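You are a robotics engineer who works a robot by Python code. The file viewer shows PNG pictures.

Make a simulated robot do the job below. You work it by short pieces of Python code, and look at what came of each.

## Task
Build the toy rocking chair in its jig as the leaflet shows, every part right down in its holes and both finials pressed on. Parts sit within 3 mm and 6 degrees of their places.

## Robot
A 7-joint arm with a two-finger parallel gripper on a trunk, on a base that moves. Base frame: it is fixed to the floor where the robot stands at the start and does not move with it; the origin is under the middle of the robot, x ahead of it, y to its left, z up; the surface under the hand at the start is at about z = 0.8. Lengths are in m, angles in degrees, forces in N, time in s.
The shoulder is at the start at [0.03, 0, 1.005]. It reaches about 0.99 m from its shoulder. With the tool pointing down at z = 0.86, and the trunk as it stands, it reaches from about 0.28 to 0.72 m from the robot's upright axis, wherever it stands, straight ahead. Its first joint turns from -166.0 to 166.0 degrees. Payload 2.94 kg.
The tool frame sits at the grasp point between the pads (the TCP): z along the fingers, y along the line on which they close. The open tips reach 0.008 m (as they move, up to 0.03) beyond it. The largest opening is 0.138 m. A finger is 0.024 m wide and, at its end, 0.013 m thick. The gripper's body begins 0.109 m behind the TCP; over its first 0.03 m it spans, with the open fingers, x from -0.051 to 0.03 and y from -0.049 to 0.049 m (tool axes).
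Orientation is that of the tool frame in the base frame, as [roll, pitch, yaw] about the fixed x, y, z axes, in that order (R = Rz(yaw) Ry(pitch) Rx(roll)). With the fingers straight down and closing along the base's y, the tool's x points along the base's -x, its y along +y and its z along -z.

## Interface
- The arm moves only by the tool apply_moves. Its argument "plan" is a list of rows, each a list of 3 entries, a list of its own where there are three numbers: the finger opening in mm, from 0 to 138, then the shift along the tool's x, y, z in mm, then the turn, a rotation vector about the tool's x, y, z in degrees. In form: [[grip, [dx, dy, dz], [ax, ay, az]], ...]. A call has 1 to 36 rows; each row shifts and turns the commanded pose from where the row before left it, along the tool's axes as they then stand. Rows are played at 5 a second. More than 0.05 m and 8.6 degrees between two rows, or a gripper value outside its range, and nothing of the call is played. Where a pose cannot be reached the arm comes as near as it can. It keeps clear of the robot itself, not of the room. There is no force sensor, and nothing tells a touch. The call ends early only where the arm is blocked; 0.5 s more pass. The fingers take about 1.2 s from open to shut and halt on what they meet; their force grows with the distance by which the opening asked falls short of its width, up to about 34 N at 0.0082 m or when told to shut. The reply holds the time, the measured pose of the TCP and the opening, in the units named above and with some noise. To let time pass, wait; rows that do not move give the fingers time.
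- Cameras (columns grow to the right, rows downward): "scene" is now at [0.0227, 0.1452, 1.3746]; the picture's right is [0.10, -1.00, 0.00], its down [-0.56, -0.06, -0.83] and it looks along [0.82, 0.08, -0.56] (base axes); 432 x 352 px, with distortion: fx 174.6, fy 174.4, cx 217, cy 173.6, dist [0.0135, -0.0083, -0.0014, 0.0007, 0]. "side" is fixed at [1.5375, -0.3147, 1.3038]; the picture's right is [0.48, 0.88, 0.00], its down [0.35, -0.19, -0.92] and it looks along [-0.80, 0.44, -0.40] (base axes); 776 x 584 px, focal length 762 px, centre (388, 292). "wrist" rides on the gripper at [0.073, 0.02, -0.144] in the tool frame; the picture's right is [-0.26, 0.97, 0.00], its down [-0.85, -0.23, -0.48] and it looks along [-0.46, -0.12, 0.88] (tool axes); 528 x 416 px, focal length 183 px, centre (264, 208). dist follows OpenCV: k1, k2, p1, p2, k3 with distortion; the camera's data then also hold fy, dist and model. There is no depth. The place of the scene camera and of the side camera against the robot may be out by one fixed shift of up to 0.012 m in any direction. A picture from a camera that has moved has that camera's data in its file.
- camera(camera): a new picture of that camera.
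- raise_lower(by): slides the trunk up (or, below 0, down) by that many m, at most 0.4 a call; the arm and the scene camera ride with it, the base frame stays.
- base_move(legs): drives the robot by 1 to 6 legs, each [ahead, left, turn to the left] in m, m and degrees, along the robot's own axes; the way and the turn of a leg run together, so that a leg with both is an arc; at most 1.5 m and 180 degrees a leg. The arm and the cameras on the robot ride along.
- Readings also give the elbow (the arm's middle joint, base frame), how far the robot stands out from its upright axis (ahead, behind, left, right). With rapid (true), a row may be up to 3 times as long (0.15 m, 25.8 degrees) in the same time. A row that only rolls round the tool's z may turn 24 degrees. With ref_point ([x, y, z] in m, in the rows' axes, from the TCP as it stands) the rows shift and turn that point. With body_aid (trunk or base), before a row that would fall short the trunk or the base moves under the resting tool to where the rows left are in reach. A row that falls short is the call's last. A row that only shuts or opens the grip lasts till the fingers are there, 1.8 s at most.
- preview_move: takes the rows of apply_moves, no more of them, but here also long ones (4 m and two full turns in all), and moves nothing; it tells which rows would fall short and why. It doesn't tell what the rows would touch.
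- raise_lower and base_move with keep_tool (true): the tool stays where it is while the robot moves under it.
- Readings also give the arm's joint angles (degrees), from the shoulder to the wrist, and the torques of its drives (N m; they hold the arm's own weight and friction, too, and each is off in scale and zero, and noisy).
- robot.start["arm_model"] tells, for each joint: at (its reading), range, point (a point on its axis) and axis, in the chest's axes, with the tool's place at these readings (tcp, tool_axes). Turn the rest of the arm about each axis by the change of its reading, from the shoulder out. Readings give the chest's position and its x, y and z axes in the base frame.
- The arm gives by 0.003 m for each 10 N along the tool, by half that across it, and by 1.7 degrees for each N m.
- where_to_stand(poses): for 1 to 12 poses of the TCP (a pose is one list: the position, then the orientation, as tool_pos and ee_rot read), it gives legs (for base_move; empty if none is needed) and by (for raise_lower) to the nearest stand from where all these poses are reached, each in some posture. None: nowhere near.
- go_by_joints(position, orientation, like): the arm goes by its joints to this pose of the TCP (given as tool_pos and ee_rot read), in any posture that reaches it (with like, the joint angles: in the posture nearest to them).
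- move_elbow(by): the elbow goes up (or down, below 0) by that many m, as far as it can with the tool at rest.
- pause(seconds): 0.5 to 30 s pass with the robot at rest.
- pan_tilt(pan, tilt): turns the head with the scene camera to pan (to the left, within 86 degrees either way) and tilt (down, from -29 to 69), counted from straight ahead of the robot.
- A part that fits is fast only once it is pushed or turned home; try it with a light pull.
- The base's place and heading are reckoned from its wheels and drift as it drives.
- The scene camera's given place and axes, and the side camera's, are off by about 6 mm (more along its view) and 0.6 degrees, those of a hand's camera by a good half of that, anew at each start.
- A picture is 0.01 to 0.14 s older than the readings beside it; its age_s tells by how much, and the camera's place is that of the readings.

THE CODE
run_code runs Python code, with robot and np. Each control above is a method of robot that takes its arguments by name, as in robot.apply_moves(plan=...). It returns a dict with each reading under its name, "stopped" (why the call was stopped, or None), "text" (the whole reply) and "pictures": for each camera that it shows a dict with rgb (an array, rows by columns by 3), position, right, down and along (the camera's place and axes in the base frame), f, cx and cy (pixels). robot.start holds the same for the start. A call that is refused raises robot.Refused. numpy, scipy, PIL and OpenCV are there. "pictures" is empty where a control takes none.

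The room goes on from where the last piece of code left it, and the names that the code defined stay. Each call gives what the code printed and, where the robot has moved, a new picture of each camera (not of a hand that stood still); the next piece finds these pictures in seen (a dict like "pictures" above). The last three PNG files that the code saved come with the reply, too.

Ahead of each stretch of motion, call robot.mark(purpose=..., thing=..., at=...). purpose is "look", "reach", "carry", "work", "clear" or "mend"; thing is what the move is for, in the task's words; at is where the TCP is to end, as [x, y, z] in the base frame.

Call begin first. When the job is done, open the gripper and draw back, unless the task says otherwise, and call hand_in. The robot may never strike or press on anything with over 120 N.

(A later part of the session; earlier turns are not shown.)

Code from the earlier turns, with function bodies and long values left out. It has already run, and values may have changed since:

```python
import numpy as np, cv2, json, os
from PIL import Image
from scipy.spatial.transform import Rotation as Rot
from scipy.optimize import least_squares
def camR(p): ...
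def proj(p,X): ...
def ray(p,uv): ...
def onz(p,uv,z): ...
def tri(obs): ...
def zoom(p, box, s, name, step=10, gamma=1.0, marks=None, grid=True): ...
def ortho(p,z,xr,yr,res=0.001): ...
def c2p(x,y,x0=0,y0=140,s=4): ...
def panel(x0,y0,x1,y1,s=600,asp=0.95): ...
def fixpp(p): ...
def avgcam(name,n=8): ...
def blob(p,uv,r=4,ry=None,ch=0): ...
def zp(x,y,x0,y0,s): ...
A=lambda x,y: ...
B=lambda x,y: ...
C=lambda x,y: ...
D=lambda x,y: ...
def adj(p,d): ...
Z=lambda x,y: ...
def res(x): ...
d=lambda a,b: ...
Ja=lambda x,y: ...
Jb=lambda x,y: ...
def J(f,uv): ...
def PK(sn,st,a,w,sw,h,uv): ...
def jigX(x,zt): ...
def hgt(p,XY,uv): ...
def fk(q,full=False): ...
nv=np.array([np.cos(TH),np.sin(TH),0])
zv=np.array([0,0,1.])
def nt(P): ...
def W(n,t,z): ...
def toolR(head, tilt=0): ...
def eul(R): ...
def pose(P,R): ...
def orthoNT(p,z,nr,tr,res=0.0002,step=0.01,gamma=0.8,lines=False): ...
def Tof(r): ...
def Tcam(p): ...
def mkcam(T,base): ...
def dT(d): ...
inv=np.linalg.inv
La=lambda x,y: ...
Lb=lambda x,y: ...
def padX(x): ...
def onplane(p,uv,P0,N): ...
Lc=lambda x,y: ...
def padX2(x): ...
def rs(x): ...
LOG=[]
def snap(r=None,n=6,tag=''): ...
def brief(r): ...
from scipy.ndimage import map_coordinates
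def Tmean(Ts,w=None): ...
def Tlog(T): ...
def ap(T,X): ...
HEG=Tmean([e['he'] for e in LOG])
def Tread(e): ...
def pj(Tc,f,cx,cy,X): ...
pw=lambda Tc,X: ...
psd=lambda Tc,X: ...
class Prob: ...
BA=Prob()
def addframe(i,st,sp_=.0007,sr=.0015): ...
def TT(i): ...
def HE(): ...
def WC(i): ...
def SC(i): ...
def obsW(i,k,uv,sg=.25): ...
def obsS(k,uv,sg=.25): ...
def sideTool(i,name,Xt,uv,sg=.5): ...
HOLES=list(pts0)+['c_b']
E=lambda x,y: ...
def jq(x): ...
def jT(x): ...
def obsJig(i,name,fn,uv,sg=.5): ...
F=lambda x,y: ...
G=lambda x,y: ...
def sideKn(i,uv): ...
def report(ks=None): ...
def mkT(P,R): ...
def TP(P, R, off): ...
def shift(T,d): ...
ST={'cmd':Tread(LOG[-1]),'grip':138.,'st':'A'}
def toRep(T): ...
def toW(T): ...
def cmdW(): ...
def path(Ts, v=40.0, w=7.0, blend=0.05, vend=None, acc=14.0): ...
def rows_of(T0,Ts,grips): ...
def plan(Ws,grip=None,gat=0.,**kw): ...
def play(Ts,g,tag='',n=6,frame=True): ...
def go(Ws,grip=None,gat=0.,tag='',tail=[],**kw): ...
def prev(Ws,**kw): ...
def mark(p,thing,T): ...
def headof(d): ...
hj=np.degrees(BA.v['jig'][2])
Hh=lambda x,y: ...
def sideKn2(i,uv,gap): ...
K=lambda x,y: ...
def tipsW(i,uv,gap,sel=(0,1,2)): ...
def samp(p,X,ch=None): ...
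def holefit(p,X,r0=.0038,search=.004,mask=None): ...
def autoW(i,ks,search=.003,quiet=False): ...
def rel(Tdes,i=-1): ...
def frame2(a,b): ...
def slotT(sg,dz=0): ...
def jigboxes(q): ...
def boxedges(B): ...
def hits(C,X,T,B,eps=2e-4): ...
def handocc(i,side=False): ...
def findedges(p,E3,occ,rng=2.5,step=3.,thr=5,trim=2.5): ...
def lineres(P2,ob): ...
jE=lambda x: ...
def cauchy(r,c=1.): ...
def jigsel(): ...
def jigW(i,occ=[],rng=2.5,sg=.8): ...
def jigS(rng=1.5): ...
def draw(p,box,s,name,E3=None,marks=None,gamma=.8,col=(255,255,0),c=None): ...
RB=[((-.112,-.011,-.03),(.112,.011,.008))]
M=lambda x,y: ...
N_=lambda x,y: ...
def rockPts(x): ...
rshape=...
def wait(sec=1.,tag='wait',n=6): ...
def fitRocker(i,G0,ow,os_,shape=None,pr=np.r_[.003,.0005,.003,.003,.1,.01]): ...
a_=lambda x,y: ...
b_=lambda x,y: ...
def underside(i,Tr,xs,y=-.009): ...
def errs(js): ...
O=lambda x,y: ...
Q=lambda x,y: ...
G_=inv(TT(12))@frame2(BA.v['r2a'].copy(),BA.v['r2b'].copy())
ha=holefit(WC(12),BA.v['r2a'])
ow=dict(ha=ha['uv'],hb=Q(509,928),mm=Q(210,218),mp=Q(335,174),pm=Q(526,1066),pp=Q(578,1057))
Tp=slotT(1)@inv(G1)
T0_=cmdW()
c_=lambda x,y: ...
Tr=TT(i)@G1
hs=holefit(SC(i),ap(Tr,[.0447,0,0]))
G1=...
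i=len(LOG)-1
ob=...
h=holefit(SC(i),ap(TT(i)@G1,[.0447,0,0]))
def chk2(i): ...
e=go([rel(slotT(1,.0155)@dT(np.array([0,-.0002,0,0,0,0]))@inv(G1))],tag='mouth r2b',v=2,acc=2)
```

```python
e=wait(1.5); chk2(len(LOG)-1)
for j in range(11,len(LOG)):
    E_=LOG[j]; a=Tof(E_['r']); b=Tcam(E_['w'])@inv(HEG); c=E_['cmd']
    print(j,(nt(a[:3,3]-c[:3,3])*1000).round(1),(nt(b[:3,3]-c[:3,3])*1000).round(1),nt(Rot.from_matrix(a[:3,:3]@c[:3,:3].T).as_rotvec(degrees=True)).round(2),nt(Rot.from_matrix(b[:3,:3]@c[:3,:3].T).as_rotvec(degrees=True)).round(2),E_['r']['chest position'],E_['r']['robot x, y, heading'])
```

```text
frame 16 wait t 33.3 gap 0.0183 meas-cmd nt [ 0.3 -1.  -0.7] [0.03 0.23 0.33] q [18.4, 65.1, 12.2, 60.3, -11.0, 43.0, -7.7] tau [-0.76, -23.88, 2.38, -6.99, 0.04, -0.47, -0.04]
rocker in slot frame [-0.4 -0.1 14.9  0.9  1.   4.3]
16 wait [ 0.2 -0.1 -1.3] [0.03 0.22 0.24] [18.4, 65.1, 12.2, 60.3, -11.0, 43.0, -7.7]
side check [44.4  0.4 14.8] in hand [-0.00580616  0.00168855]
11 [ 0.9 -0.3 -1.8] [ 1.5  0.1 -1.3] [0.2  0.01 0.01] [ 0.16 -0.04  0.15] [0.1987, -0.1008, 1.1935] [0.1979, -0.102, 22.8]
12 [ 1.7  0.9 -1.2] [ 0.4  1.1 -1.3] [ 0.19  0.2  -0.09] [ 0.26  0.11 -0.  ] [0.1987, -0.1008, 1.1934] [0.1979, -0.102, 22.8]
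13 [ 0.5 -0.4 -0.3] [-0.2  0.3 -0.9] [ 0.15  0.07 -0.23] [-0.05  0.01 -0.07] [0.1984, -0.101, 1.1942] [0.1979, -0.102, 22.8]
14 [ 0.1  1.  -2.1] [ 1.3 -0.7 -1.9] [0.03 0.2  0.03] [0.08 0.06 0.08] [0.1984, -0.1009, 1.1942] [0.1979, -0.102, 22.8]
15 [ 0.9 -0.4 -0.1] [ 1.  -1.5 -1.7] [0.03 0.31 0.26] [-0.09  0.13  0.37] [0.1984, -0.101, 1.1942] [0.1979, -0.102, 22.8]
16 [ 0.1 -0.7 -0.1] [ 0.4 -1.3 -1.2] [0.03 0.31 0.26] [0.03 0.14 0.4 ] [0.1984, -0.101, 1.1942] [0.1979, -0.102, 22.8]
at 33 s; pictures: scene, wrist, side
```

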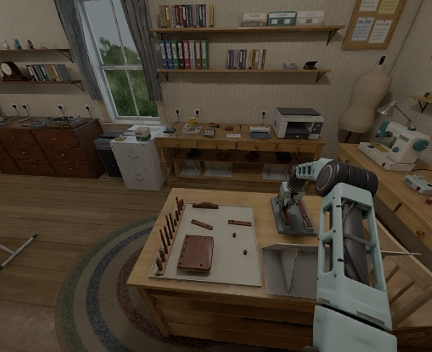

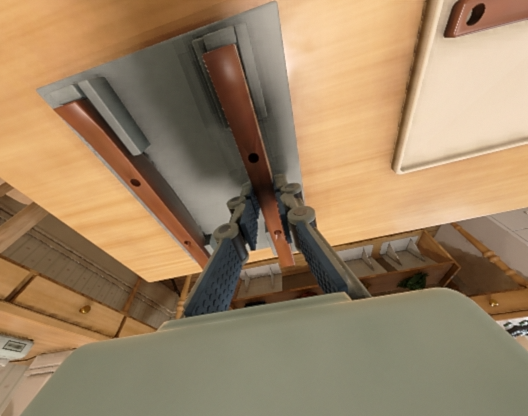

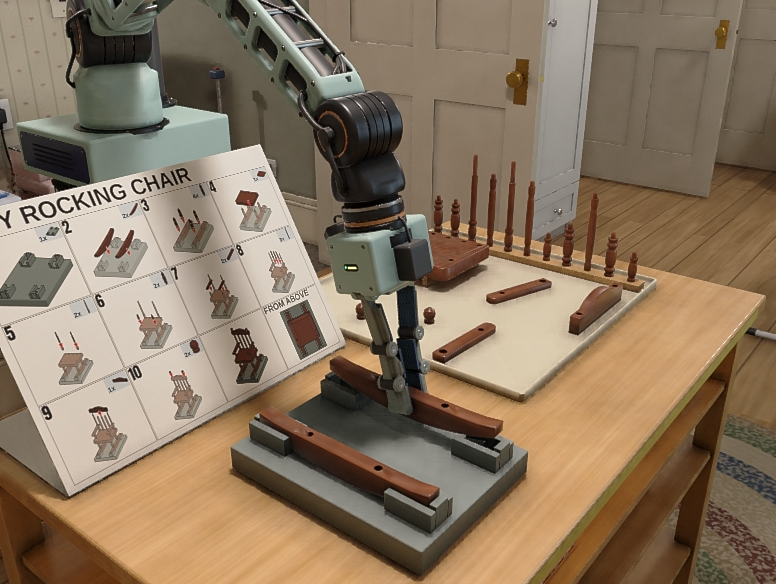

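```python
def play(Ts,g,tag='',n=6,settle=.8):
    rows=rows_of(ST['cmd'],Ts,g)
    for i in range(0,len(rows),36):
        r=robot.apply_moves(plan=rows[i:i+36])
        if r['stopped']: print('STOPPED',r['stopped'],r['text']); break
    ST['cmd']=Ts[-1].copy(); ST['grip']=g[-1]
    if settle: r=robot.pause(seconds=settle)
    ST['r']=r
    e=snap(r,n,tag); e['cmd']=ST['cmd'].copy(); addframe(len(LOG)-1,ST['st'])
    d=e['T'][:3,3]-ST['cmd'][:3,3]; a=Rot.from_matrix(e['T'][:3,:3]@ST['cmd'][:3,:3].T).as_rotvec(degrees=True)
    print('frame',len(LOG)-1,tag,'rows',len(rows),'t',r['time'],'gap',r['finger_gap'],'meas-cmd nt',(nt(d)*1000).round(1),nt(a).round(2),'q',r['joint angles'],'tau',r['joint torques'],'chest z',r['chest position'][2])
    return e
e=go([rel(slotT(1,-.001)@dT(np.array([-.0001,-.0002,0,0,0,.001]))@inv(G1))],tag='down r2',v=4,acc=2)
chk2(len(LOG)-1)
zoom(e['s'],(300,330,540,510),6,'b.png',gamma=.7)
```

```text
frame 17 down r2 rows 6 t 35.8 gap 0.0183 meas-cmd nt [ 0.2 -0.4  0.3] [-0.01 -0.05 -0.02] q [18.1, 66.6, 11.8, 60.0, -11.1, 41.5, -7.2] tau [-0.48, -22.23, 1.73, -5.69, -0.02, -0.27, 0.06] chest z 1.1942
rocker in slot frame [ 0.6 -0.2  0.1 -1.6 -4.9 -4.8]
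17 down r2 [ 0.9 -0.1 -0.3] [-0.06 -0.06 -0.1 ] [18.1, 66.6, 11.8, 60.0, -11.1, 41.5, -7.2]
side check [45.3 -0.2  0.3] in hand [ 0.05307869 -0.35112752]
at 36 s; pictures: scene, wrist, side, b.png
```

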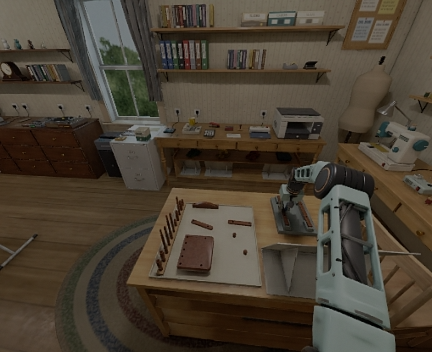

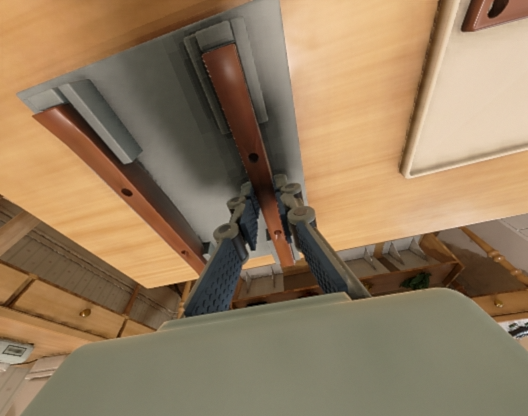

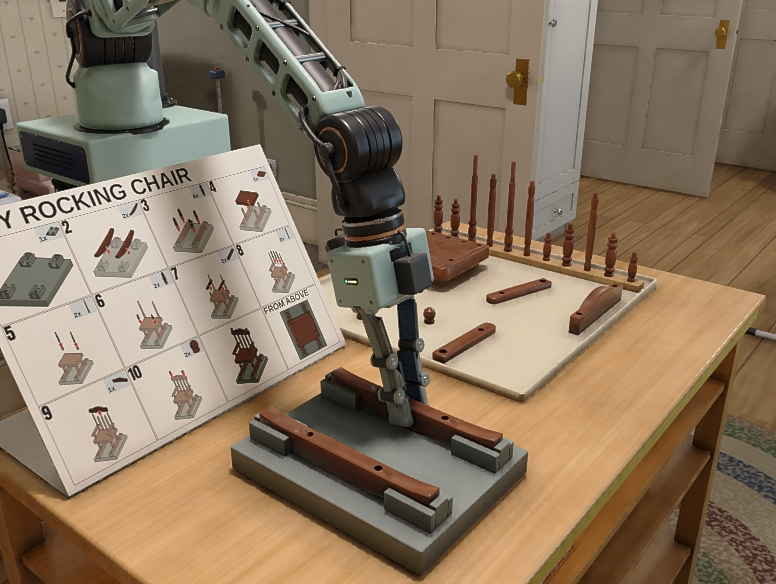

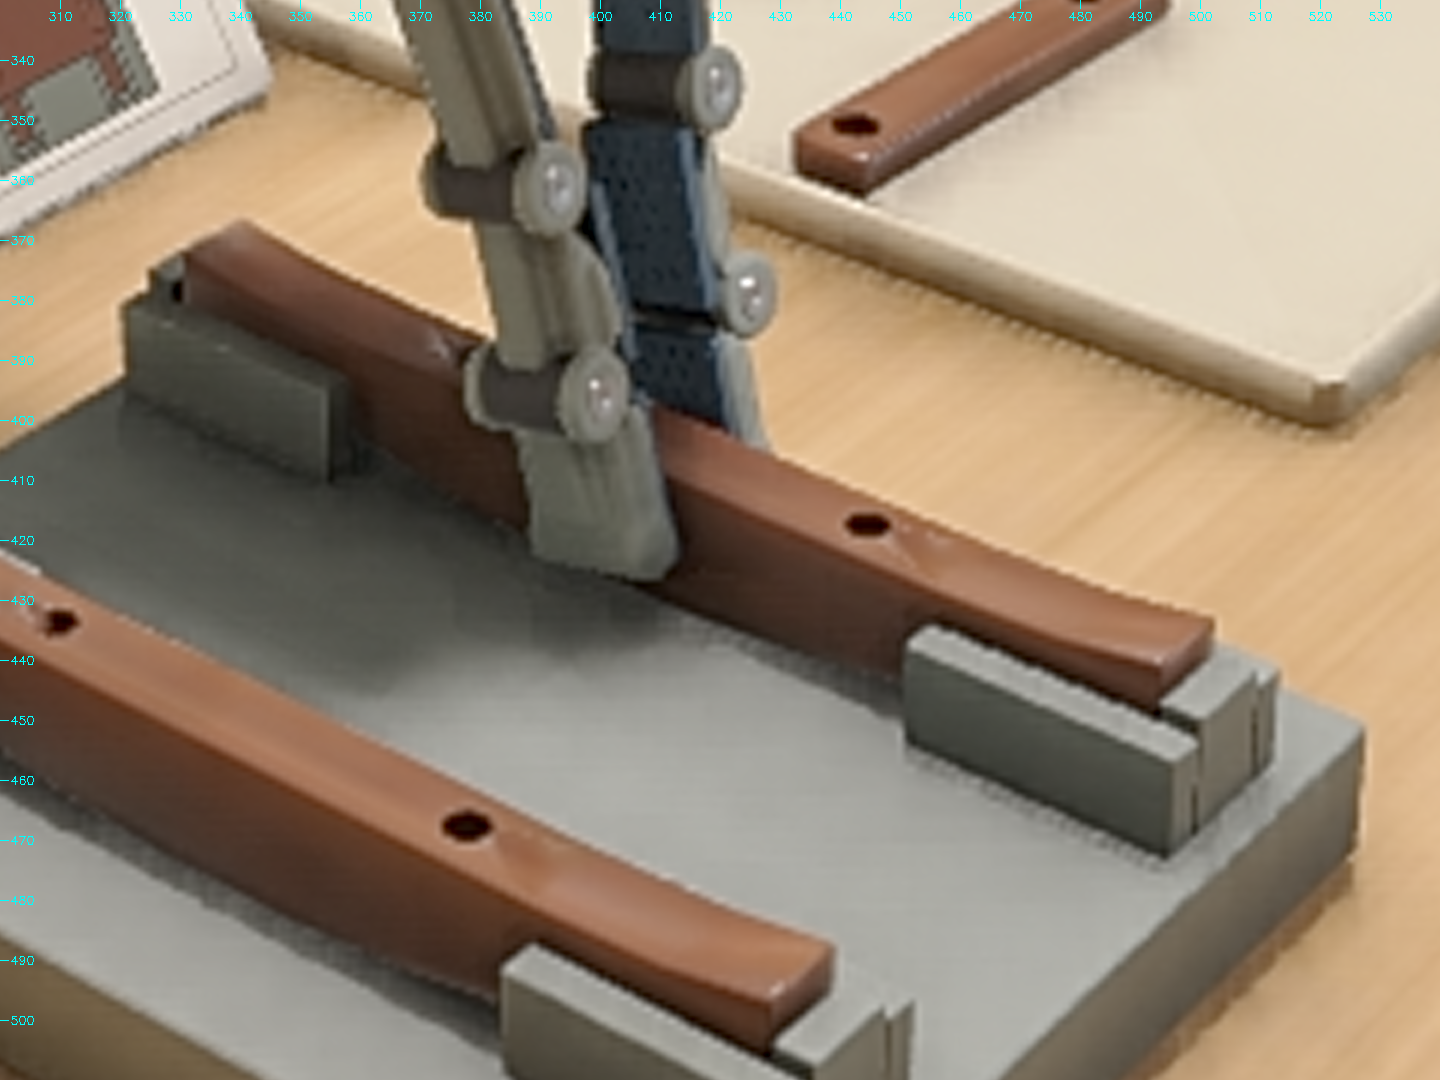

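```python
BA.solve(); report(['p0','p1','p2','p3','p4','p5','p8'])
def vplane(p,X,zr,hw=.016,res=.0001,axis=None,gamma=.8,step=.005):
    a=zv if axis is None else axis
    d=X-p['position']; u=np.cross(d,a); u/=np.linalg.norm(u)
    zs=np.arange(zr[1],zr[0],-res); us=np.arange(-hw,hw,res); Zz,U=np.meshgrid(zs,us,indexing='ij')
    P=X+Zz[...,None]*a+U[...,None]*u; uv=proj(p,P).astype(np.float32)
    c=cv2.remap(p['rgbf'],uv[...,0],uv[...,1],cv2.INTER_CUBIC); c=(np.clip(c/255,0,1)**gamma*255).astype(np.uint8)
    for z in np.arange(np.ceil(zr[0]/step)*step,zr[1],step):
        r=int(round((zr[1]-z)/res)); cv2.line(c,(0,r),(8,r),(0,255,255),1); cv2.putText(c,'%d'%round(z*1000),(9,r+4),0,.35,(0,255,255))
    for k in np.arange(-3,4)*.005:
        r=int(round((k+hw)/res)); cv2.line(c,(r,0),(r,10),(0,255,255),1); cv2.line(c,(r,len(zs)-10),(r,len(zs)),(0,255,255),1)
    return c
idx=[0,1,2,3,4,5,8]; Pp=np.array([BA.v['p%d'%k] for k in idx]); co=np.polyfit(idx,Pp[:,:2],1); print(co)
RACK=np.array([np.r_[co[1]+k*co[0],0] for k in range(11)]); print([ (nt(r)*1000).round(1)[:2] for r in RACK])
s0=SC(0)
Image.fromarray(np.hstack([vplane(s0,RACK[k],(.80,.905)) for k in (6,7,9,10)])).save('a.png')
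Image.fromarray(np.hstack([vplane(s0,RACK[k],(.80,.99),res=.00016) for k in (2,3,4,5,8)]+[vplane(WC(2),RACK[k],(.80,.99),res=.00016) for k in (2,)])).save('b.png')
```

```text
HE [  67.8   16.1 -139.3] [-2.4  1.9  7.9 -1.3  0.5 -3.2] [0.2 0.4 0.7 0.8 0.8 0.7]
side [14.7 -0.   7.9 -2.  -6.4 -1.9] stS [-2.6  0.2 -0.1  0.5  0.3  6.7] pad [ 11.5  11.3   7.  -26.9 -32.5 -65.8  70.2]
jig [ 875.4 -361.5  801.7] 23.3 {'L': 124.7, 'W': 94.4, 'H': 26.8, 's': 55.0, 'wi': 9.8, 'wo': 17.2, 'a0': 65.5, 'a1': 118.3, 'hw': 20.6, 'e0': 111.1, 'he': 24.6, 'we': 9.3, 'zt': 801.7} [0.3 0.2 0.9 0.9]
p0 [509.8 256.3 891.5]
p1 [547.5 256.8 891.3]
p2 [586.5 258.4 980. ]
p3 [623.3 260.2 950.7]
p4 [661.6 259.9 979.4]
p5 [699.6 261.1 951.1]
p8 [813.5 262.4 951.3]
[[0.03466534 0.01547413]
 [0.37006874 0.43459016]]
[array([509.8, 256.7]), array([547.8, 257.5]), array([585.7, 258.3]), array([623.7, 259.1]), array([661.6, 259.9]), array([699.6, 260.7]), array([737.6, 261.4]), array([775.5, 262.2]), array([813.5, 263. ]), array([851.4, 263.8]), array([889.4, 264.6])]
at 36 s; pictures: a.png, b.png
```

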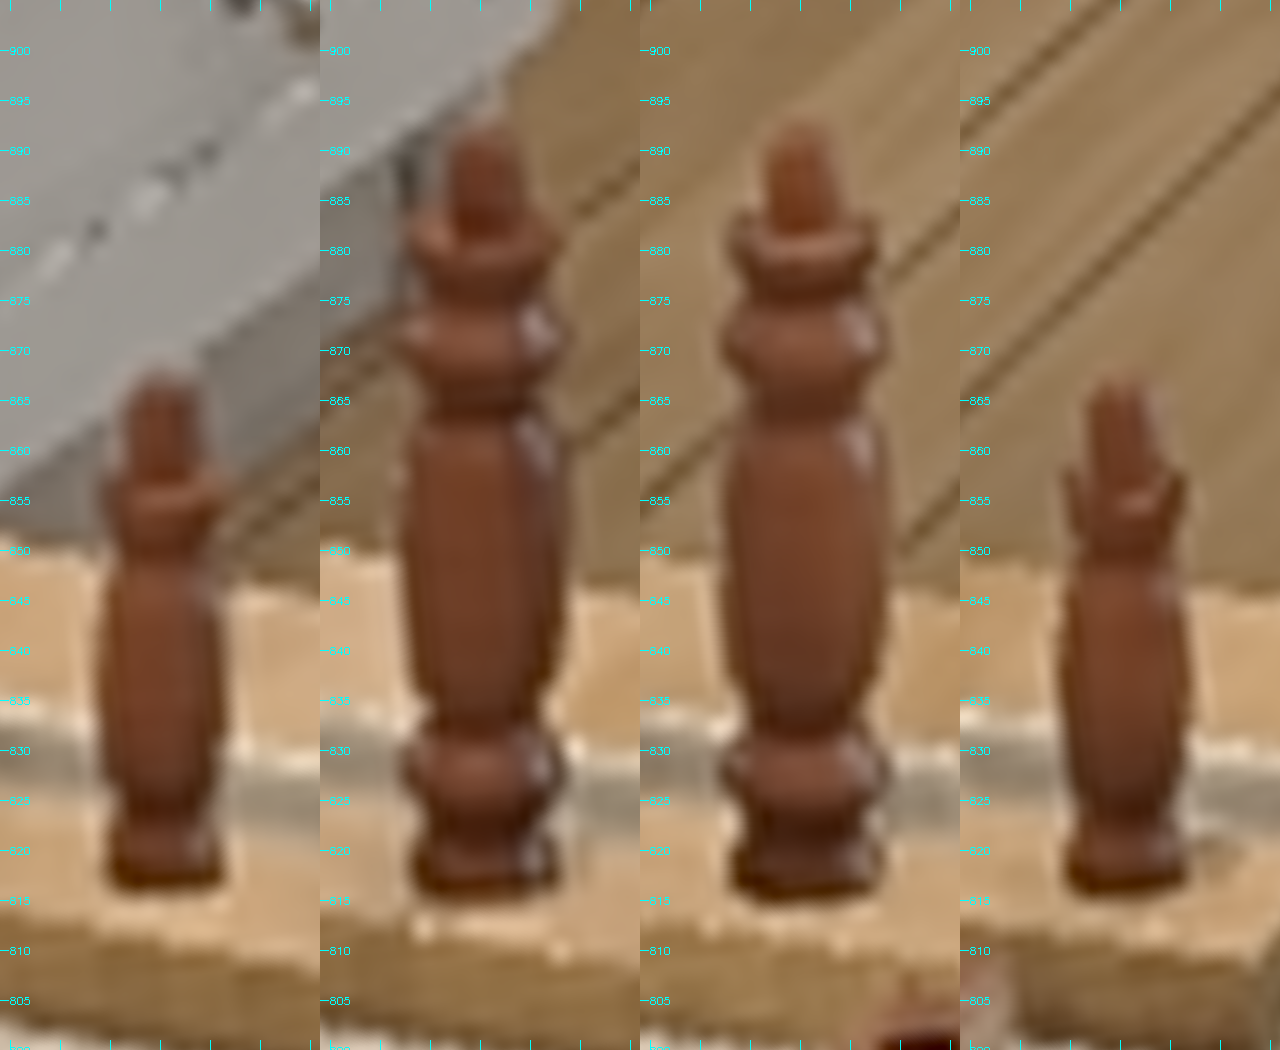

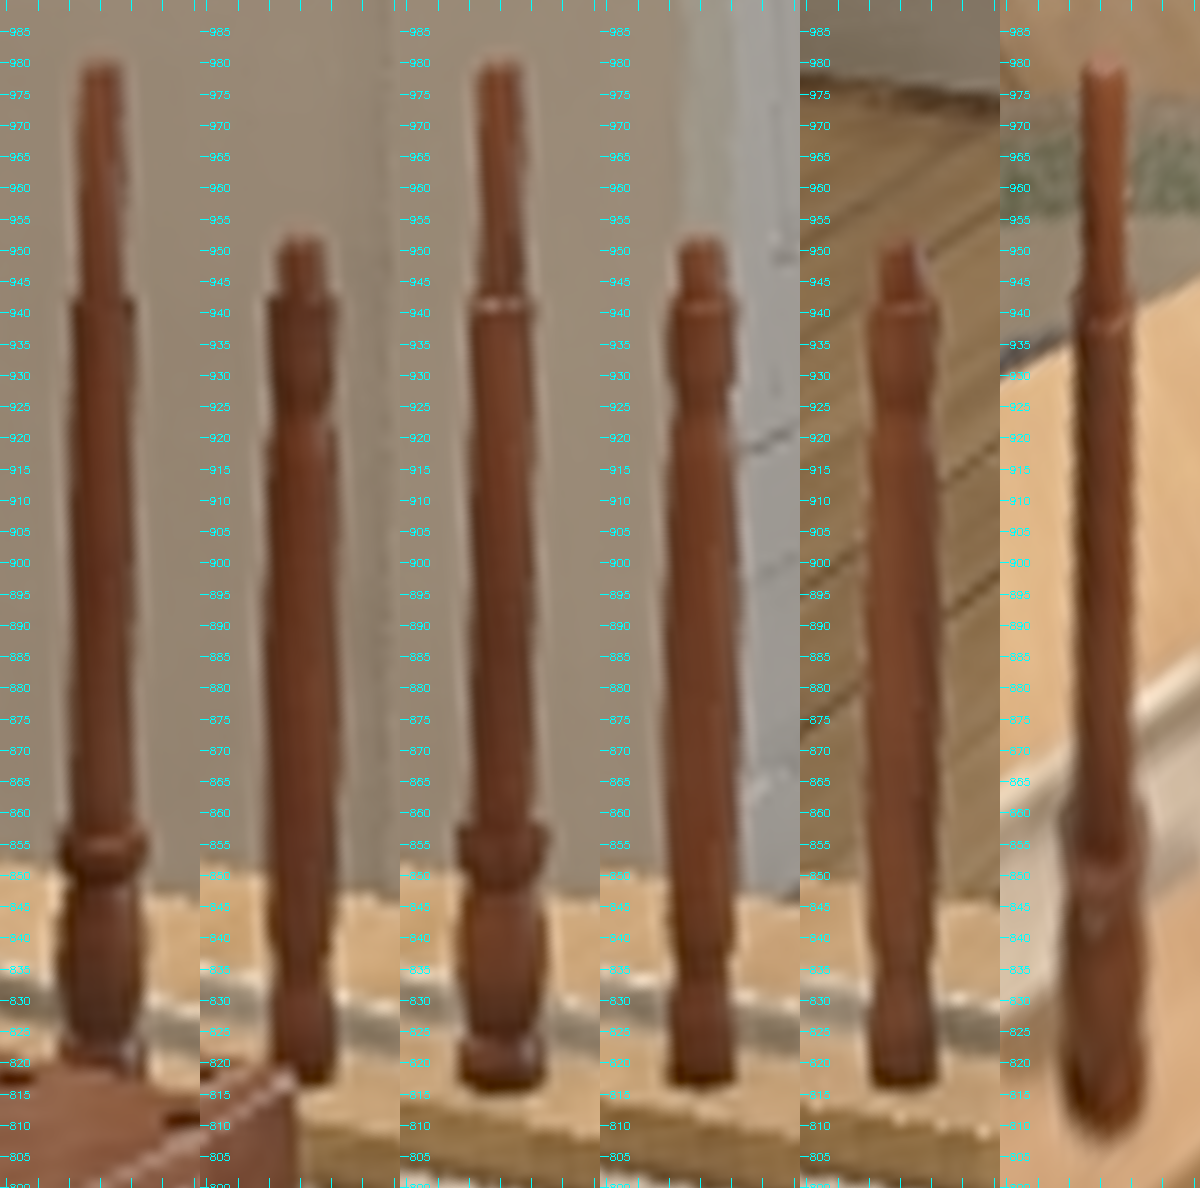

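```python
ZR=.8177; TIP=.029
hr=headof(RACK[1]-RACK[0]); print(hr)
def graspT(base,h,head,tilt,depth=.016):  # part's axis passes through the pad's centre (depth behind the tips) at height h above base
    return TP(np.r_[base[:2],base[2]+h],toolR(head,tilt),[0,0,TIP-depth])
def release(g,thing,up=.06):
    mark('clear',thing,shift(cmdW(),[0,0,up])); r=robot.apply_moves(plan=[[g,[0,0,0],[0,0,0]]]); ST['grip']=g; return r
B0=RACK[0]+[0,0,ZR]; Tg=graspT(B0,.042,hj,20); Tpre=shift(Tg,[0,0,.055]); T0_=cmdW()
release(34,'rocker')
mark('reach','leg',Tg)
e=go([shift(T0_,[0,0,.09]),shift(T0_,W(-.12,.25,.10)),shift(Tpre,W(-.005,-.02,.03)),Tpre],tag='pre leg0',blend=[.05,.1,.03])
i=len(LOG)-1
zoom(e['w'],(0,0,528,330),2.8,'a.png',marks=proj(WC(i),[BA.v[k] for k in HOLES+['p0','p1']]))
zoom(e['s'],(230,350,540,550),4.6,'b.png',gamma=.7)
```

```text
24.055319429771266
frame 18 pre leg0 rows 23 t 42.2 gap 0.0337 meas-cmd nt [-0.4 -0.2  0.4] [ 0.   -0.09 -0.09] q [-69.7, 40.5, -11.4, 104.6, -22.5, 27.4, 80.8] tau [-0.51, -17.78, -1.87, -5.36, -0.26, -0.07, 0.04] chest z 1.1942
at 42 s; pictures: scene, wrist, side, a.png, b.png
```

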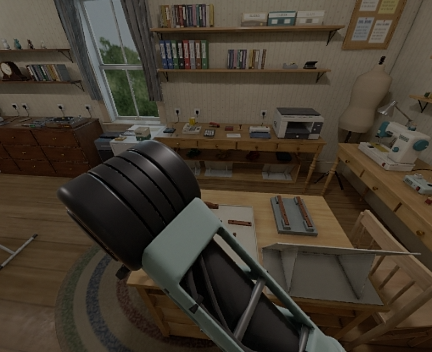

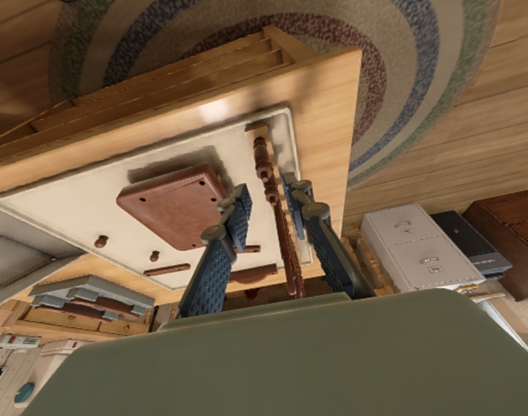

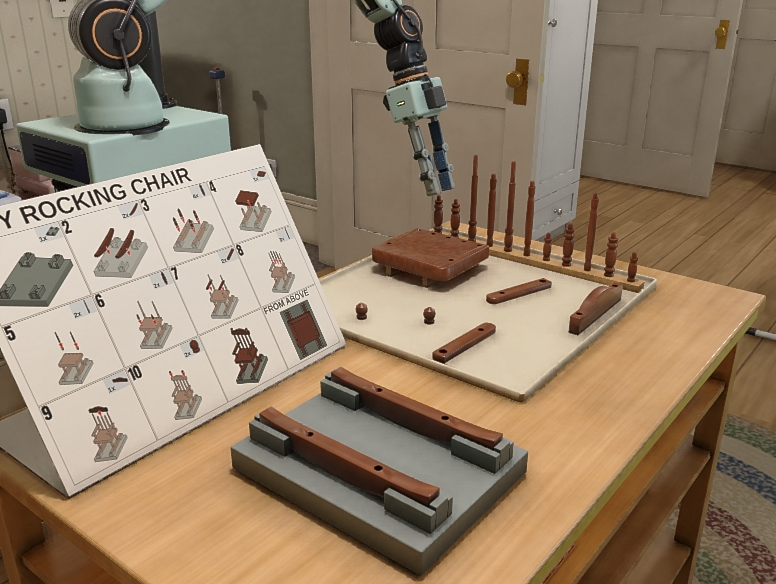

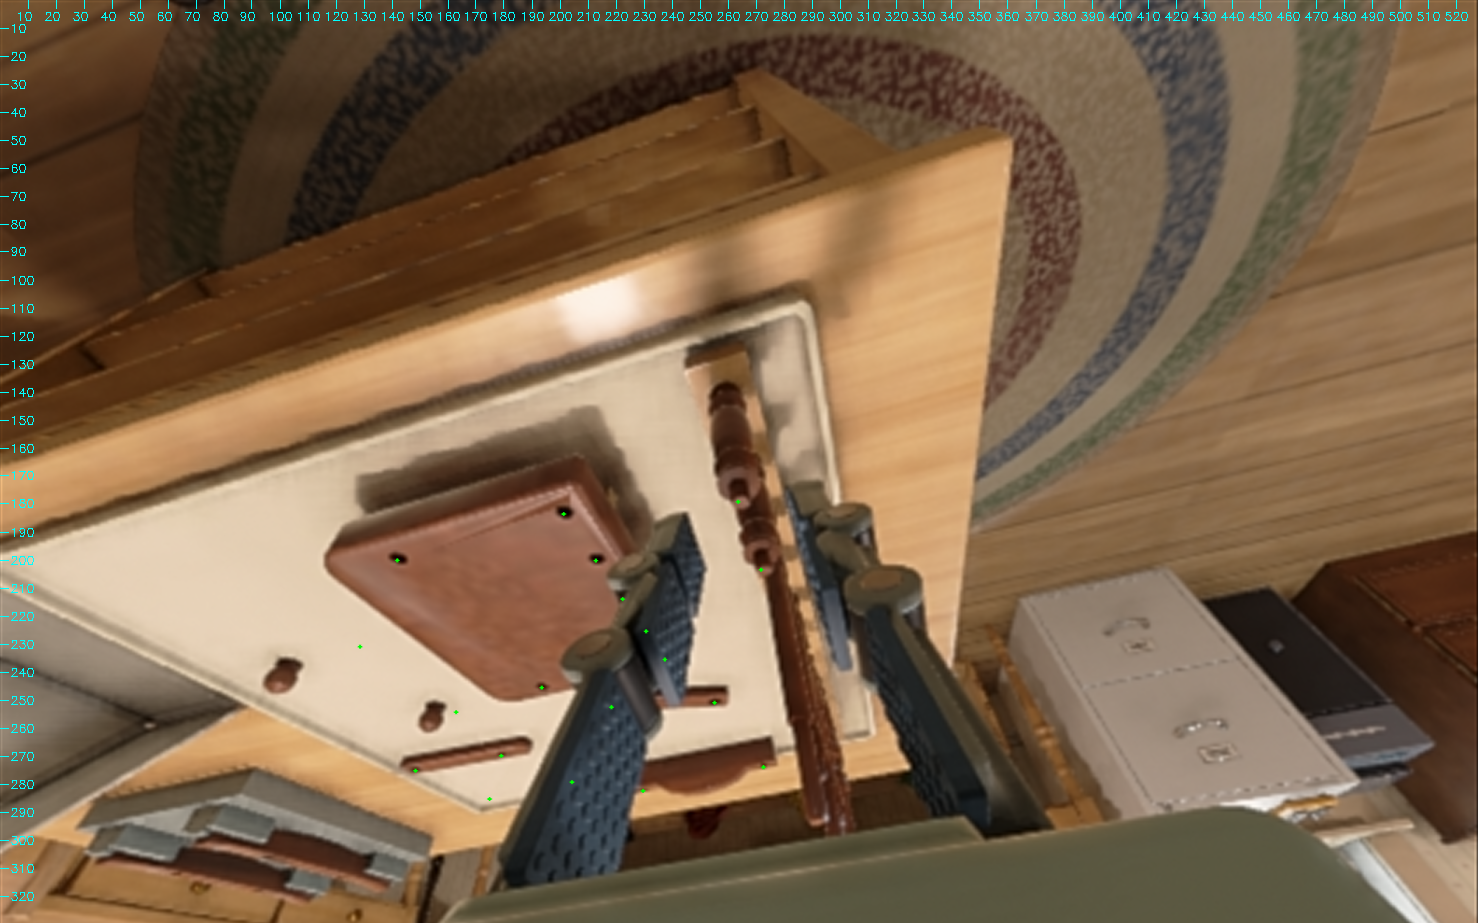

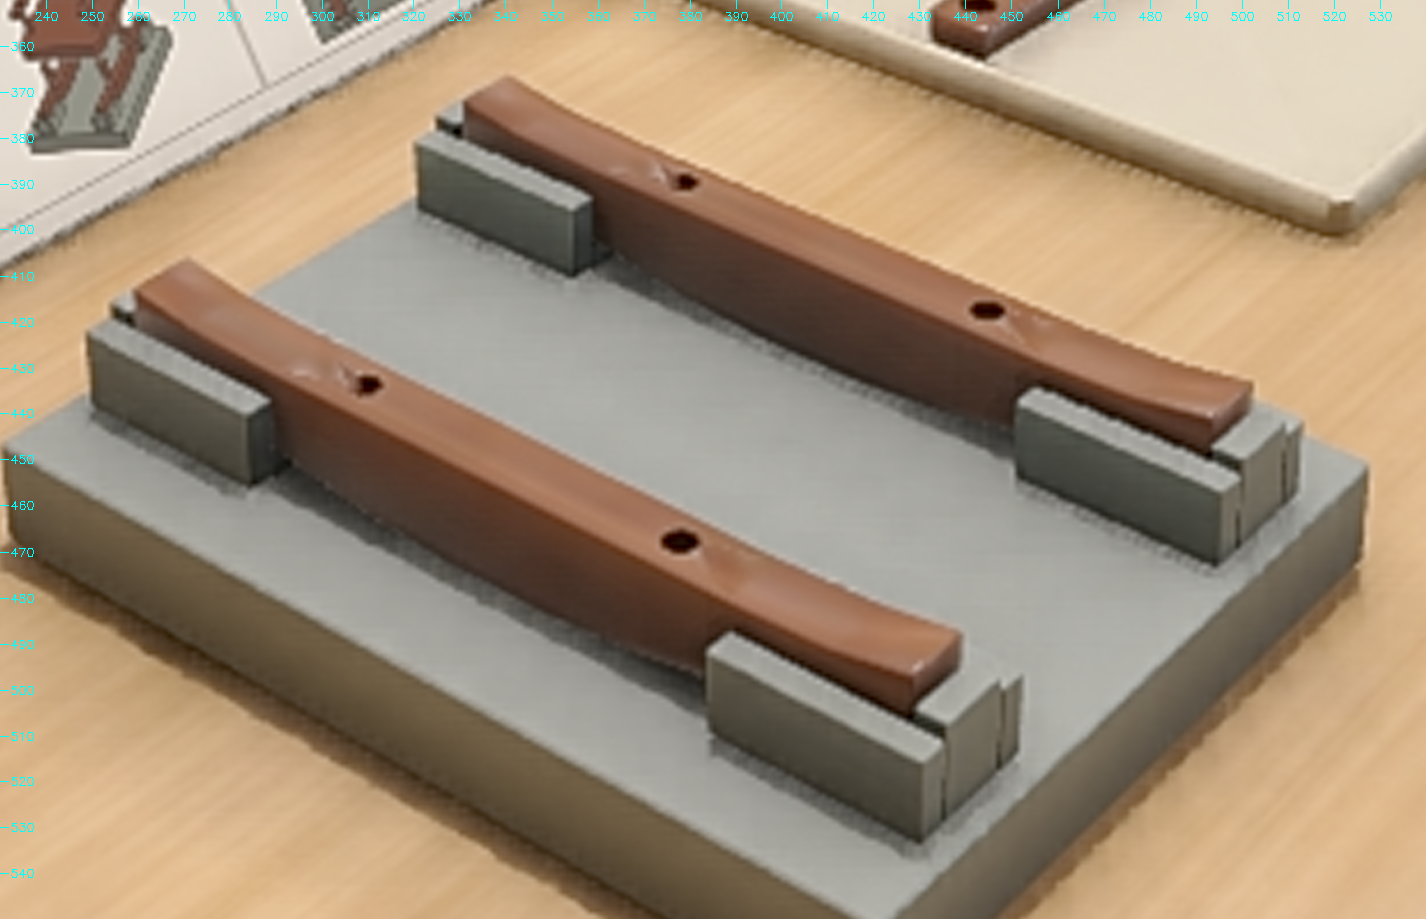

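```python
def prof(L):
    L=np.array(L,float)/1000; z=np.arange(L[0,0],L[-1,0]+1e-9,.00025); return z,np.interp(z,L[:,0],L[:,1])
PROF=dict(
 leg=prof([(-10,2.8),(-9,3.5),(-.01,3.5),(0,7.4),(2.5,7.4),(5.5,5.8),(8.5,7.7),(10.5,8.2),(12.5,7.7),(15.5,5.8),(20,7.0),(26,7.9),(33,8.25),(42,7.8),(48,5.8),(51.5,7.7),(53.5,8.2),(55.5,7.7),(58.5,5.8),(61.5,7.4),(64,7.4),(64.01,3.5),(73,3.5),(74,2.8)]),
 arm=prof([(-10,2.8),(-9,3.5),(-.01,3.5),(0,6),(2.5,6),(6,5),(12,6),(19,6.5),(27,6),(32,5),(35.5,6),(38,6),(38.01,3.5),(47,3.5),(48,2.8)]),
 post=prof([(-10,2.8),(-9,3.5),(-.01,3.5),(0,7),(2.5,7),(6,5.8),(12,6.8),(19,7.2),(27,6.8),(32,5.8),(35.5,7),(38,7),(38.01,5),(124,5),(124.01,3.5),(161,3.5),(162,2.8)]),
 spin=prof([(-10,2.8),(-9,3.5),(-.01,3.5),(0,5.4),(8,5.4),(16,4.5),(24,5.2),(60,6),(100,5.2),(108,4.5),(116,5.4),(124,5.4),(124.01,3.5),(133,3.5),(134,2.8)]))
def outline(p,T,pr,step):
    P=T[:3,3]; a=T[:3,2]; z,r=pr; C=p['position']; h=(C-P)@a; rad=C-P-h*a; Dd=np.linalg.norm(rad); f=rad/Dd; u=np.cross(a,f)
    ph=np.linspace(-np.pi/2,np.pi/2,41); d=r[:,None]*np.sin(ph); s=Dd/(Dd-d); Zp=h+(z[:,None]-h)*s; Wp=r[:,None]*np.cos(ph)*s
    zz=np.arange(Zp.min()+.0001,Zp.max(),.0002); w=np.zeros_like(zz)
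    for k in range(len(z)):
        o=np.argsort(Zp[k]); w=np.maximum(w,np.interp(zz,Zp[k][o],Wp[k][o],left=0,right=0))
    w=np.convolve(np.r_[w[0],w,w[-1]],[1/3]*3,'valid')
    pts=np.r_[np.c_[w,zz],np.c_[-w[::-1],zz[::-1]]]; X=P+pts[:,1:]*a+pts[:,:1]*u; uv=proj(p,X)
    s=np.r_[0,np.cumsum(np.linalg.norm(np.diff(uv,axis=0),axis=1))]; ss=np.arange(.5,s[-1]-.5,step)
    I=lambda A,q:np.stack([np.interp(q,s,A[:,j]) for j in range(A.shape[1])],-1)
    Xs=I(X,ss); t=I(uv,ss+1)-I(uv,ss-1); t/=np.linalg.norm(t,axis=1)[:,None]; n=np.c_[-t[:,1],t[:,0]]
    if np.mean(np.sum(n*(proj(p,Xs)-proj(p,P+((Xs-P)@a)[:,None]*a)),1))<0: n=-n
    return Xs,n
def edgesAt(p,uv,n,rng,thr=6):
    im=p.setdefault('blur',cv2.GaussianBlur(p['rgbf'],(0,0),.5)); o=np.arange(-rng-.5,rng+.51,.125); t=np.c_[n[:,1],-n[:,0]]
    Pp=uv[:,None,None]+o[None,:,None,None]*n[:,None,None]+np.array([-.6,0,.6])[None,None,:,None]*t[:,None,None]
    V=np.stack([map_coordinates(im[...,c],[Pp[...,1],Pp[...,0]],order=1,mode='nearest').mean(2) for c in range(3)],-1)
    g=np.linalg.norm(V[:,8:]-V[:,:-8],axis=2); j=np.argmax(g,1); gm=g.max(1)
    w=np.clip(g-.6*gm[:,None],0,None)*(np.abs(np.arange(g.shape[1])-j[:,None])<=8); oo=(w*o[4:-4]).sum(1)/np.maximum(w.sum(1),1e-9)
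    ok=(gm>thr*1.7)&(j>1)&(j<g.shape[1]-2); return oo,ok,gm
def padocc(i):
    g=LOG[i]['r']['finger_gap']/2; B=[((-.056,-.054,-.2),(.034,.054,-.108))]
    for s_ in (-1,1):
        for (y0,y1,z0,z1,xw) in ((g-.001,g+.015,-.002,.031,.014),(g-.001,g+.024,-.07,.002,.0155),(min(g,.02),max(g+.024,.045),-.115,-.055,.015)):
            y=sorted([s_*y0,s_*y1]); B.append(((-xw,y[0],z0),(xw,y[1],z1)))
    return (TT(i),B)
def turnfit(views,T0,kind,prior,rngs=(2.5,1.5,1.2),name=None,zr=(-1,1),scale=(6,6)):
    # views: list of (cam, occluders, A) with world pose = A@T ; prior(T) gives residuals
    T=T0.copy(); pr=PROF[kind]
    for rng in rngs:
        D=[]
        for p,occ,A_ in views:
            X,n=outline(p,A_@T,pr,1.2); Xb=ap(inv(A_@T),X); ok=(Xb[:,2]>zr[0])&(Xb[:,2]<zr[1])
            for To,B in occ: ok&=~hits(p['position'],X,To,B)
            uv=proj(p,X); oo,k2,gm=edgesAt(p,uv,n,rng); ok&=k2&(uv.min(1)>3)&(uv[:,0]<p['rgb'].shape[1]-4)&(uv[:,1]<p['rgb'].shape[0]-4)
            D.append((p,A_,Xb[ok],(uv+oo[:,None]*n)[ok],n[ok],np.clip(gm[ok]/35,.3,1)))
        def f(x):
            Tn=T@dT(np.r_[x[:5],0]); r=[cauchy(np.sum((proj(p,ap(A_@Tn,Xb))-uv)*n,1)+x[5+k]*1000,.4)*w/.5 for k,(p,A_,Xb,uv,n,w) in enumerate(D)]
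            return np.concatenate(r+[prior(Tn),x[5:]*1000/.4])
        s=least_squares(f,np.zeros(5+len(D)),x_scale=1e-3,diff_step=None); T=T@dT(np.r_[s.x[:5],0])
    sd=np.sqrt(np.diag(np.linalg.inv(s.jac.T@s.jac)))[:5]*1000
    print('turnfit n',[len(d[2]) for d in D],'sd',sd.round(2),'bias px',(s.x[5:]*1000).round(2))
    if name:
        ims=[]
        for p,A_,Xb,uv,n,w in D:
            X,_=outline(p,A_@T,pr,.4); u=proj(p,X); lo=u.min(0)-16; hi=u.max(0)+16; sc=min(14,900/(hi[1]-lo[1]),700/(hi[0]-lo[0])); box=[int(v) for v in (*lo,*hi)]
            c=zoom(p,box,sc,None,gamma=.75)
            for q in u: cv2.circle(c,tuple(int(v) for v in (q-box[:2])*sc),0,(255,255,0),-1)
            for q in uv: cv2.circle(c,tuple(int(v) for v in (q-box[:2])*sc),1,(0,255,0),-1)
            ims.append(c)
        Hm=max(c.shape[0] for c in ims); Image.fromarray(np.hstack([np.pad(c,((0,Hm-c.shape[0]),(0,6),(0,0))) for c in ims])).save(name)
    return T
def standing(P,sz=.0004,sxy=.003,sa=.02): return lambda T:np.r_[(T[:3,3]-P)/[sxy,sxy,sz],T[:2,2]/sa]
I4=np.eye(4)
i=18
for k,sg in (('hLa',-1),('hLb',1)):
    BA.var(k,ap(slotT(1,.0004),[sg*.0448+.0004,0,0])); BA.add(('p',k),[k],lambda X,X0=BA.v[k].copy():(X-X0)/[.005,.005,.0004])
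h=holefit(SC(i),BA.v['hLb']); obsS('hLb',h['uv']); h=holefit(SC(i),BA.v['hLa'],mask=lambda u:u@nv>-.3); obsS('hLa',h['uv'],.4); autoW(17,['hLa'])
autoW(i,['s_armN','s_b0','s_b1','s_armF']); jigW(i,[(slotT(1),RB),(slotT(-1),RB)],rng=1.5); BA.solve(); errs([i])
print([(k,(ap(inv(jT(BA.v['jig'])),BA.v[k])*1000).round(1)) for k in ('hRa','hRb','hLa','hLb')])
SEAT0=(mkT(W(.5905,.118,.838),Rot.from_euler('z',24,degrees=True).as_matrix()),[((-.079,-.071,-.014),(.079,.071,.014))])
TL=turnfit([(WC(i),[padocc(i)],I4),(SC(0),[SEAT0],I4),(WC(2),[],I4)],mkT(B0,np.eye(3)),'leg',standing(B0),name='a.png',zr=(.0,1))
print((nt(TL[:3,3])*1000).round(1),nt(TL[:3,2]).round(4))
```

```text
17 hLa [-0.4  0. ] d 7.6 rms 0.08 36
18 s_armN [-0.9  1.5] d 6.8 rms 0.07 36
18 s_b0 [-0.8  1.1] d 6.8 rms 0.08 36
18 s_b1 [-1.   1.2] d 6.7 rms 0.07 36
18 s_armF [-0.9  1. ] d 6.8 rms 0.18 36
18 pre leg0 [-0.1 -0.5  0.9] [-0.01 -0.1  -0.12] [-69.7, 40.5, -11.4, 104.6, -22.5, 27.4, 80.8]
[('hRa', array([-45.2, -55.3,  55.3])), ('hRb', array([ 44.5, -55.6,  55.1])), ('hLa', array([-44.7,  55.1,  55.1])), ('hLb', array([45.3, 54.8, 55.2]))]
turnfit n [61, 67, 66] sd [0.19 0.16 0.21 3.69 3.99] bias px [0.18 0.09 0.13]
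[510.2 256.9 818. ] [-2.0e-04 -3.1e-03  1.0e+00]
at 42 s; pictures: a.png
```

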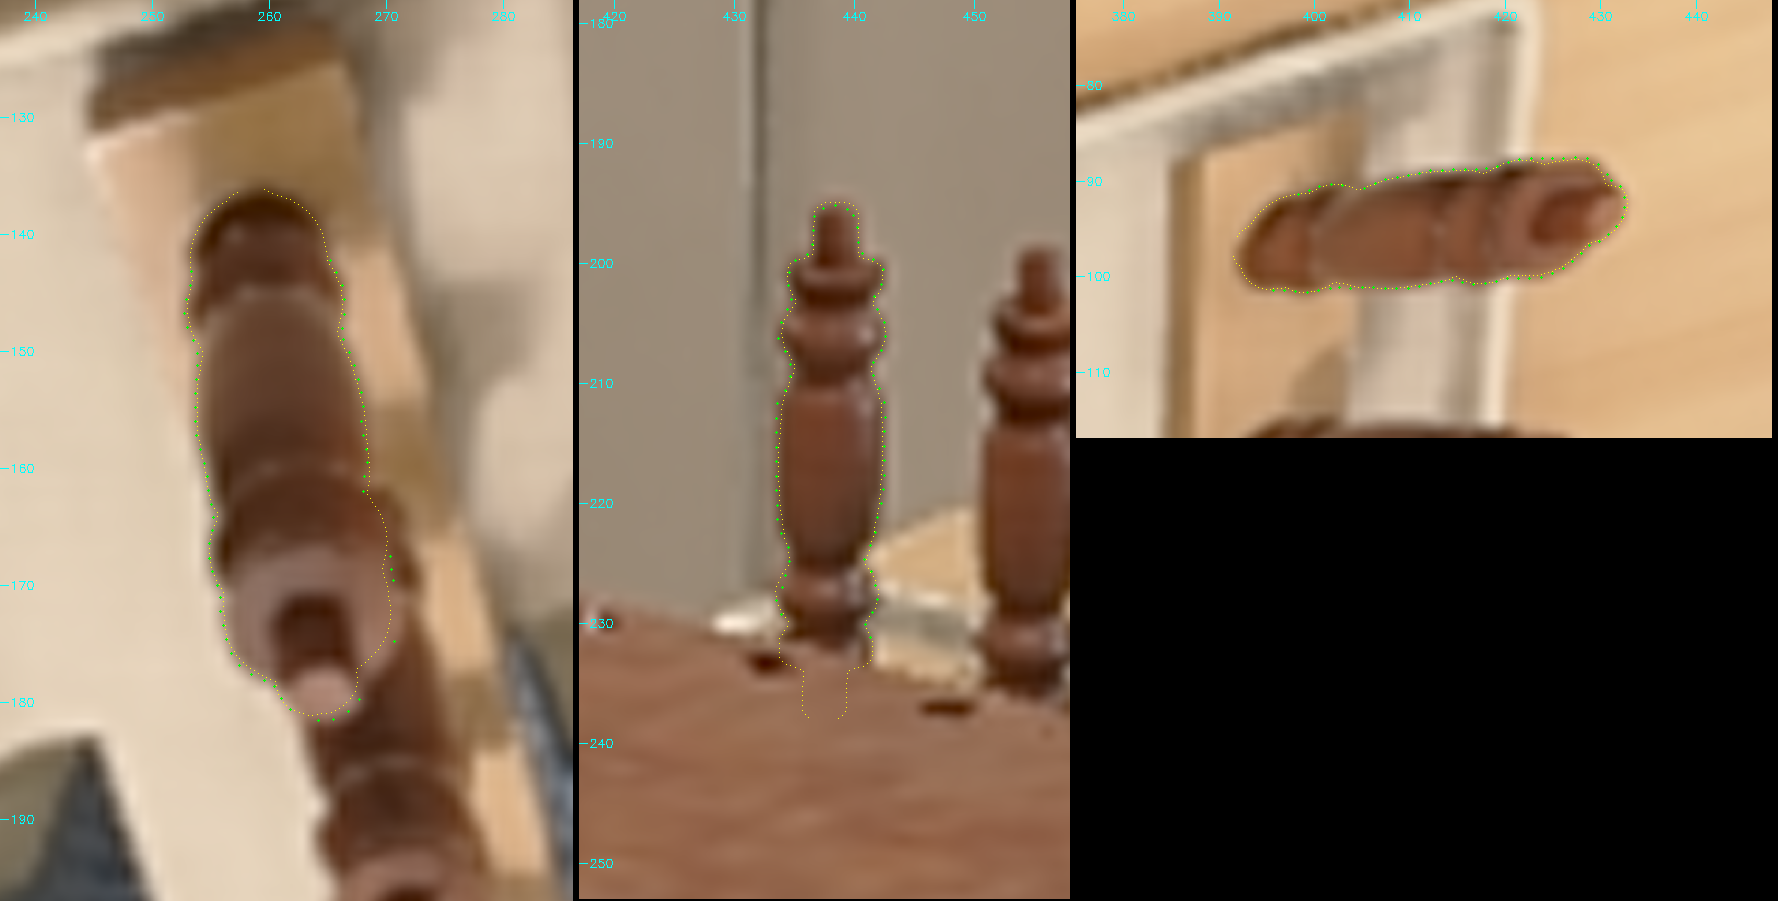

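```python
Tg=graspT(TL[:3,3],.042,hj,20)
e=go([rel(Tg)],tail=[0],tag='grip leg0',v=25,vend=8)
i=len(LOG)-1
autoW(i,['s_armN','s_b0','s_b1'],quiet=True); BA.solve(['f%d'%i]); errs([i])
def inhand(i,G0,sx=.001,sz=.0005,sy=.00025,sa=.02,sb=.004):
    # prior on a part's pose in the tool frame: centred between the pads, otherwise near G0
    def f(G):
        pc=G[:3,3]+G[:3,2]*((np.array([0,0,.013])-G[:3,3])@G[:3,2]); d=Tlog(inv(G0)@G)
        return np.r_[pc[1]/sy,G[1,2]/sb,d[0]/sx,d[2]/sz,d[4]/sa]
    return f
def partT(P,head): return mkT(P,Rot.from_euler('z',head,degrees=True).as_matrix())
G0=inv(TT(i))@partT(TL[:3,3],hj)
G1=turnfit([(WC(i),[padocc(i)],TT(i)),(SC(i),[SEAT0,padocc(i)],TT(i))],G0,'leg',inhand(i,G0),name='a.png',zr=(0,1))
print((Tlog(inv(G0)@G1)*1000).round(1)); print(G1.round(4))
```

```text
frame 19 grip leg0 rows 6 t 44.9 gap 0.0168 meas-cmd nt [ 1.  -0.5 -0.3] [-0.05  0.28 -0.11] q [-70.1, 47.9, -12.3, 103.0, -22.5, 22.0, 82.6] tau [-0.98, -18.34, -1.74, -4.56, -0.28, -0.11, 0.09] chest z 1.1942
19 grip leg0 [ 0.6 -0.9  0.1] [-0.07  0.28 -0.14] [-70.1, 47.9, -12.3, 103.0, -22.5, 22.0, 82.6]
turnfit n [41, 25] sd [0.39 0.15 0.3  2.7  7.95] bias px [0.3  0.13]
[-0.5 -0.5  0.4  0.4 -2.3  0. ]
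[[-9.427e-01 -2.000e-04 -3.336e-01  1.480e-02]
 [ 3.000e-04  1.000e+00 -1.500e-03 -1.000e-04]
 [ 3.336e-01 -1.500e-03 -9.427e-01  5.110e-02]
 [ 0.000e+00  0.000e+00  0.000e+00  1.000e+00]]
at 45 s; pictures: scene, wrist, side, a.png
```

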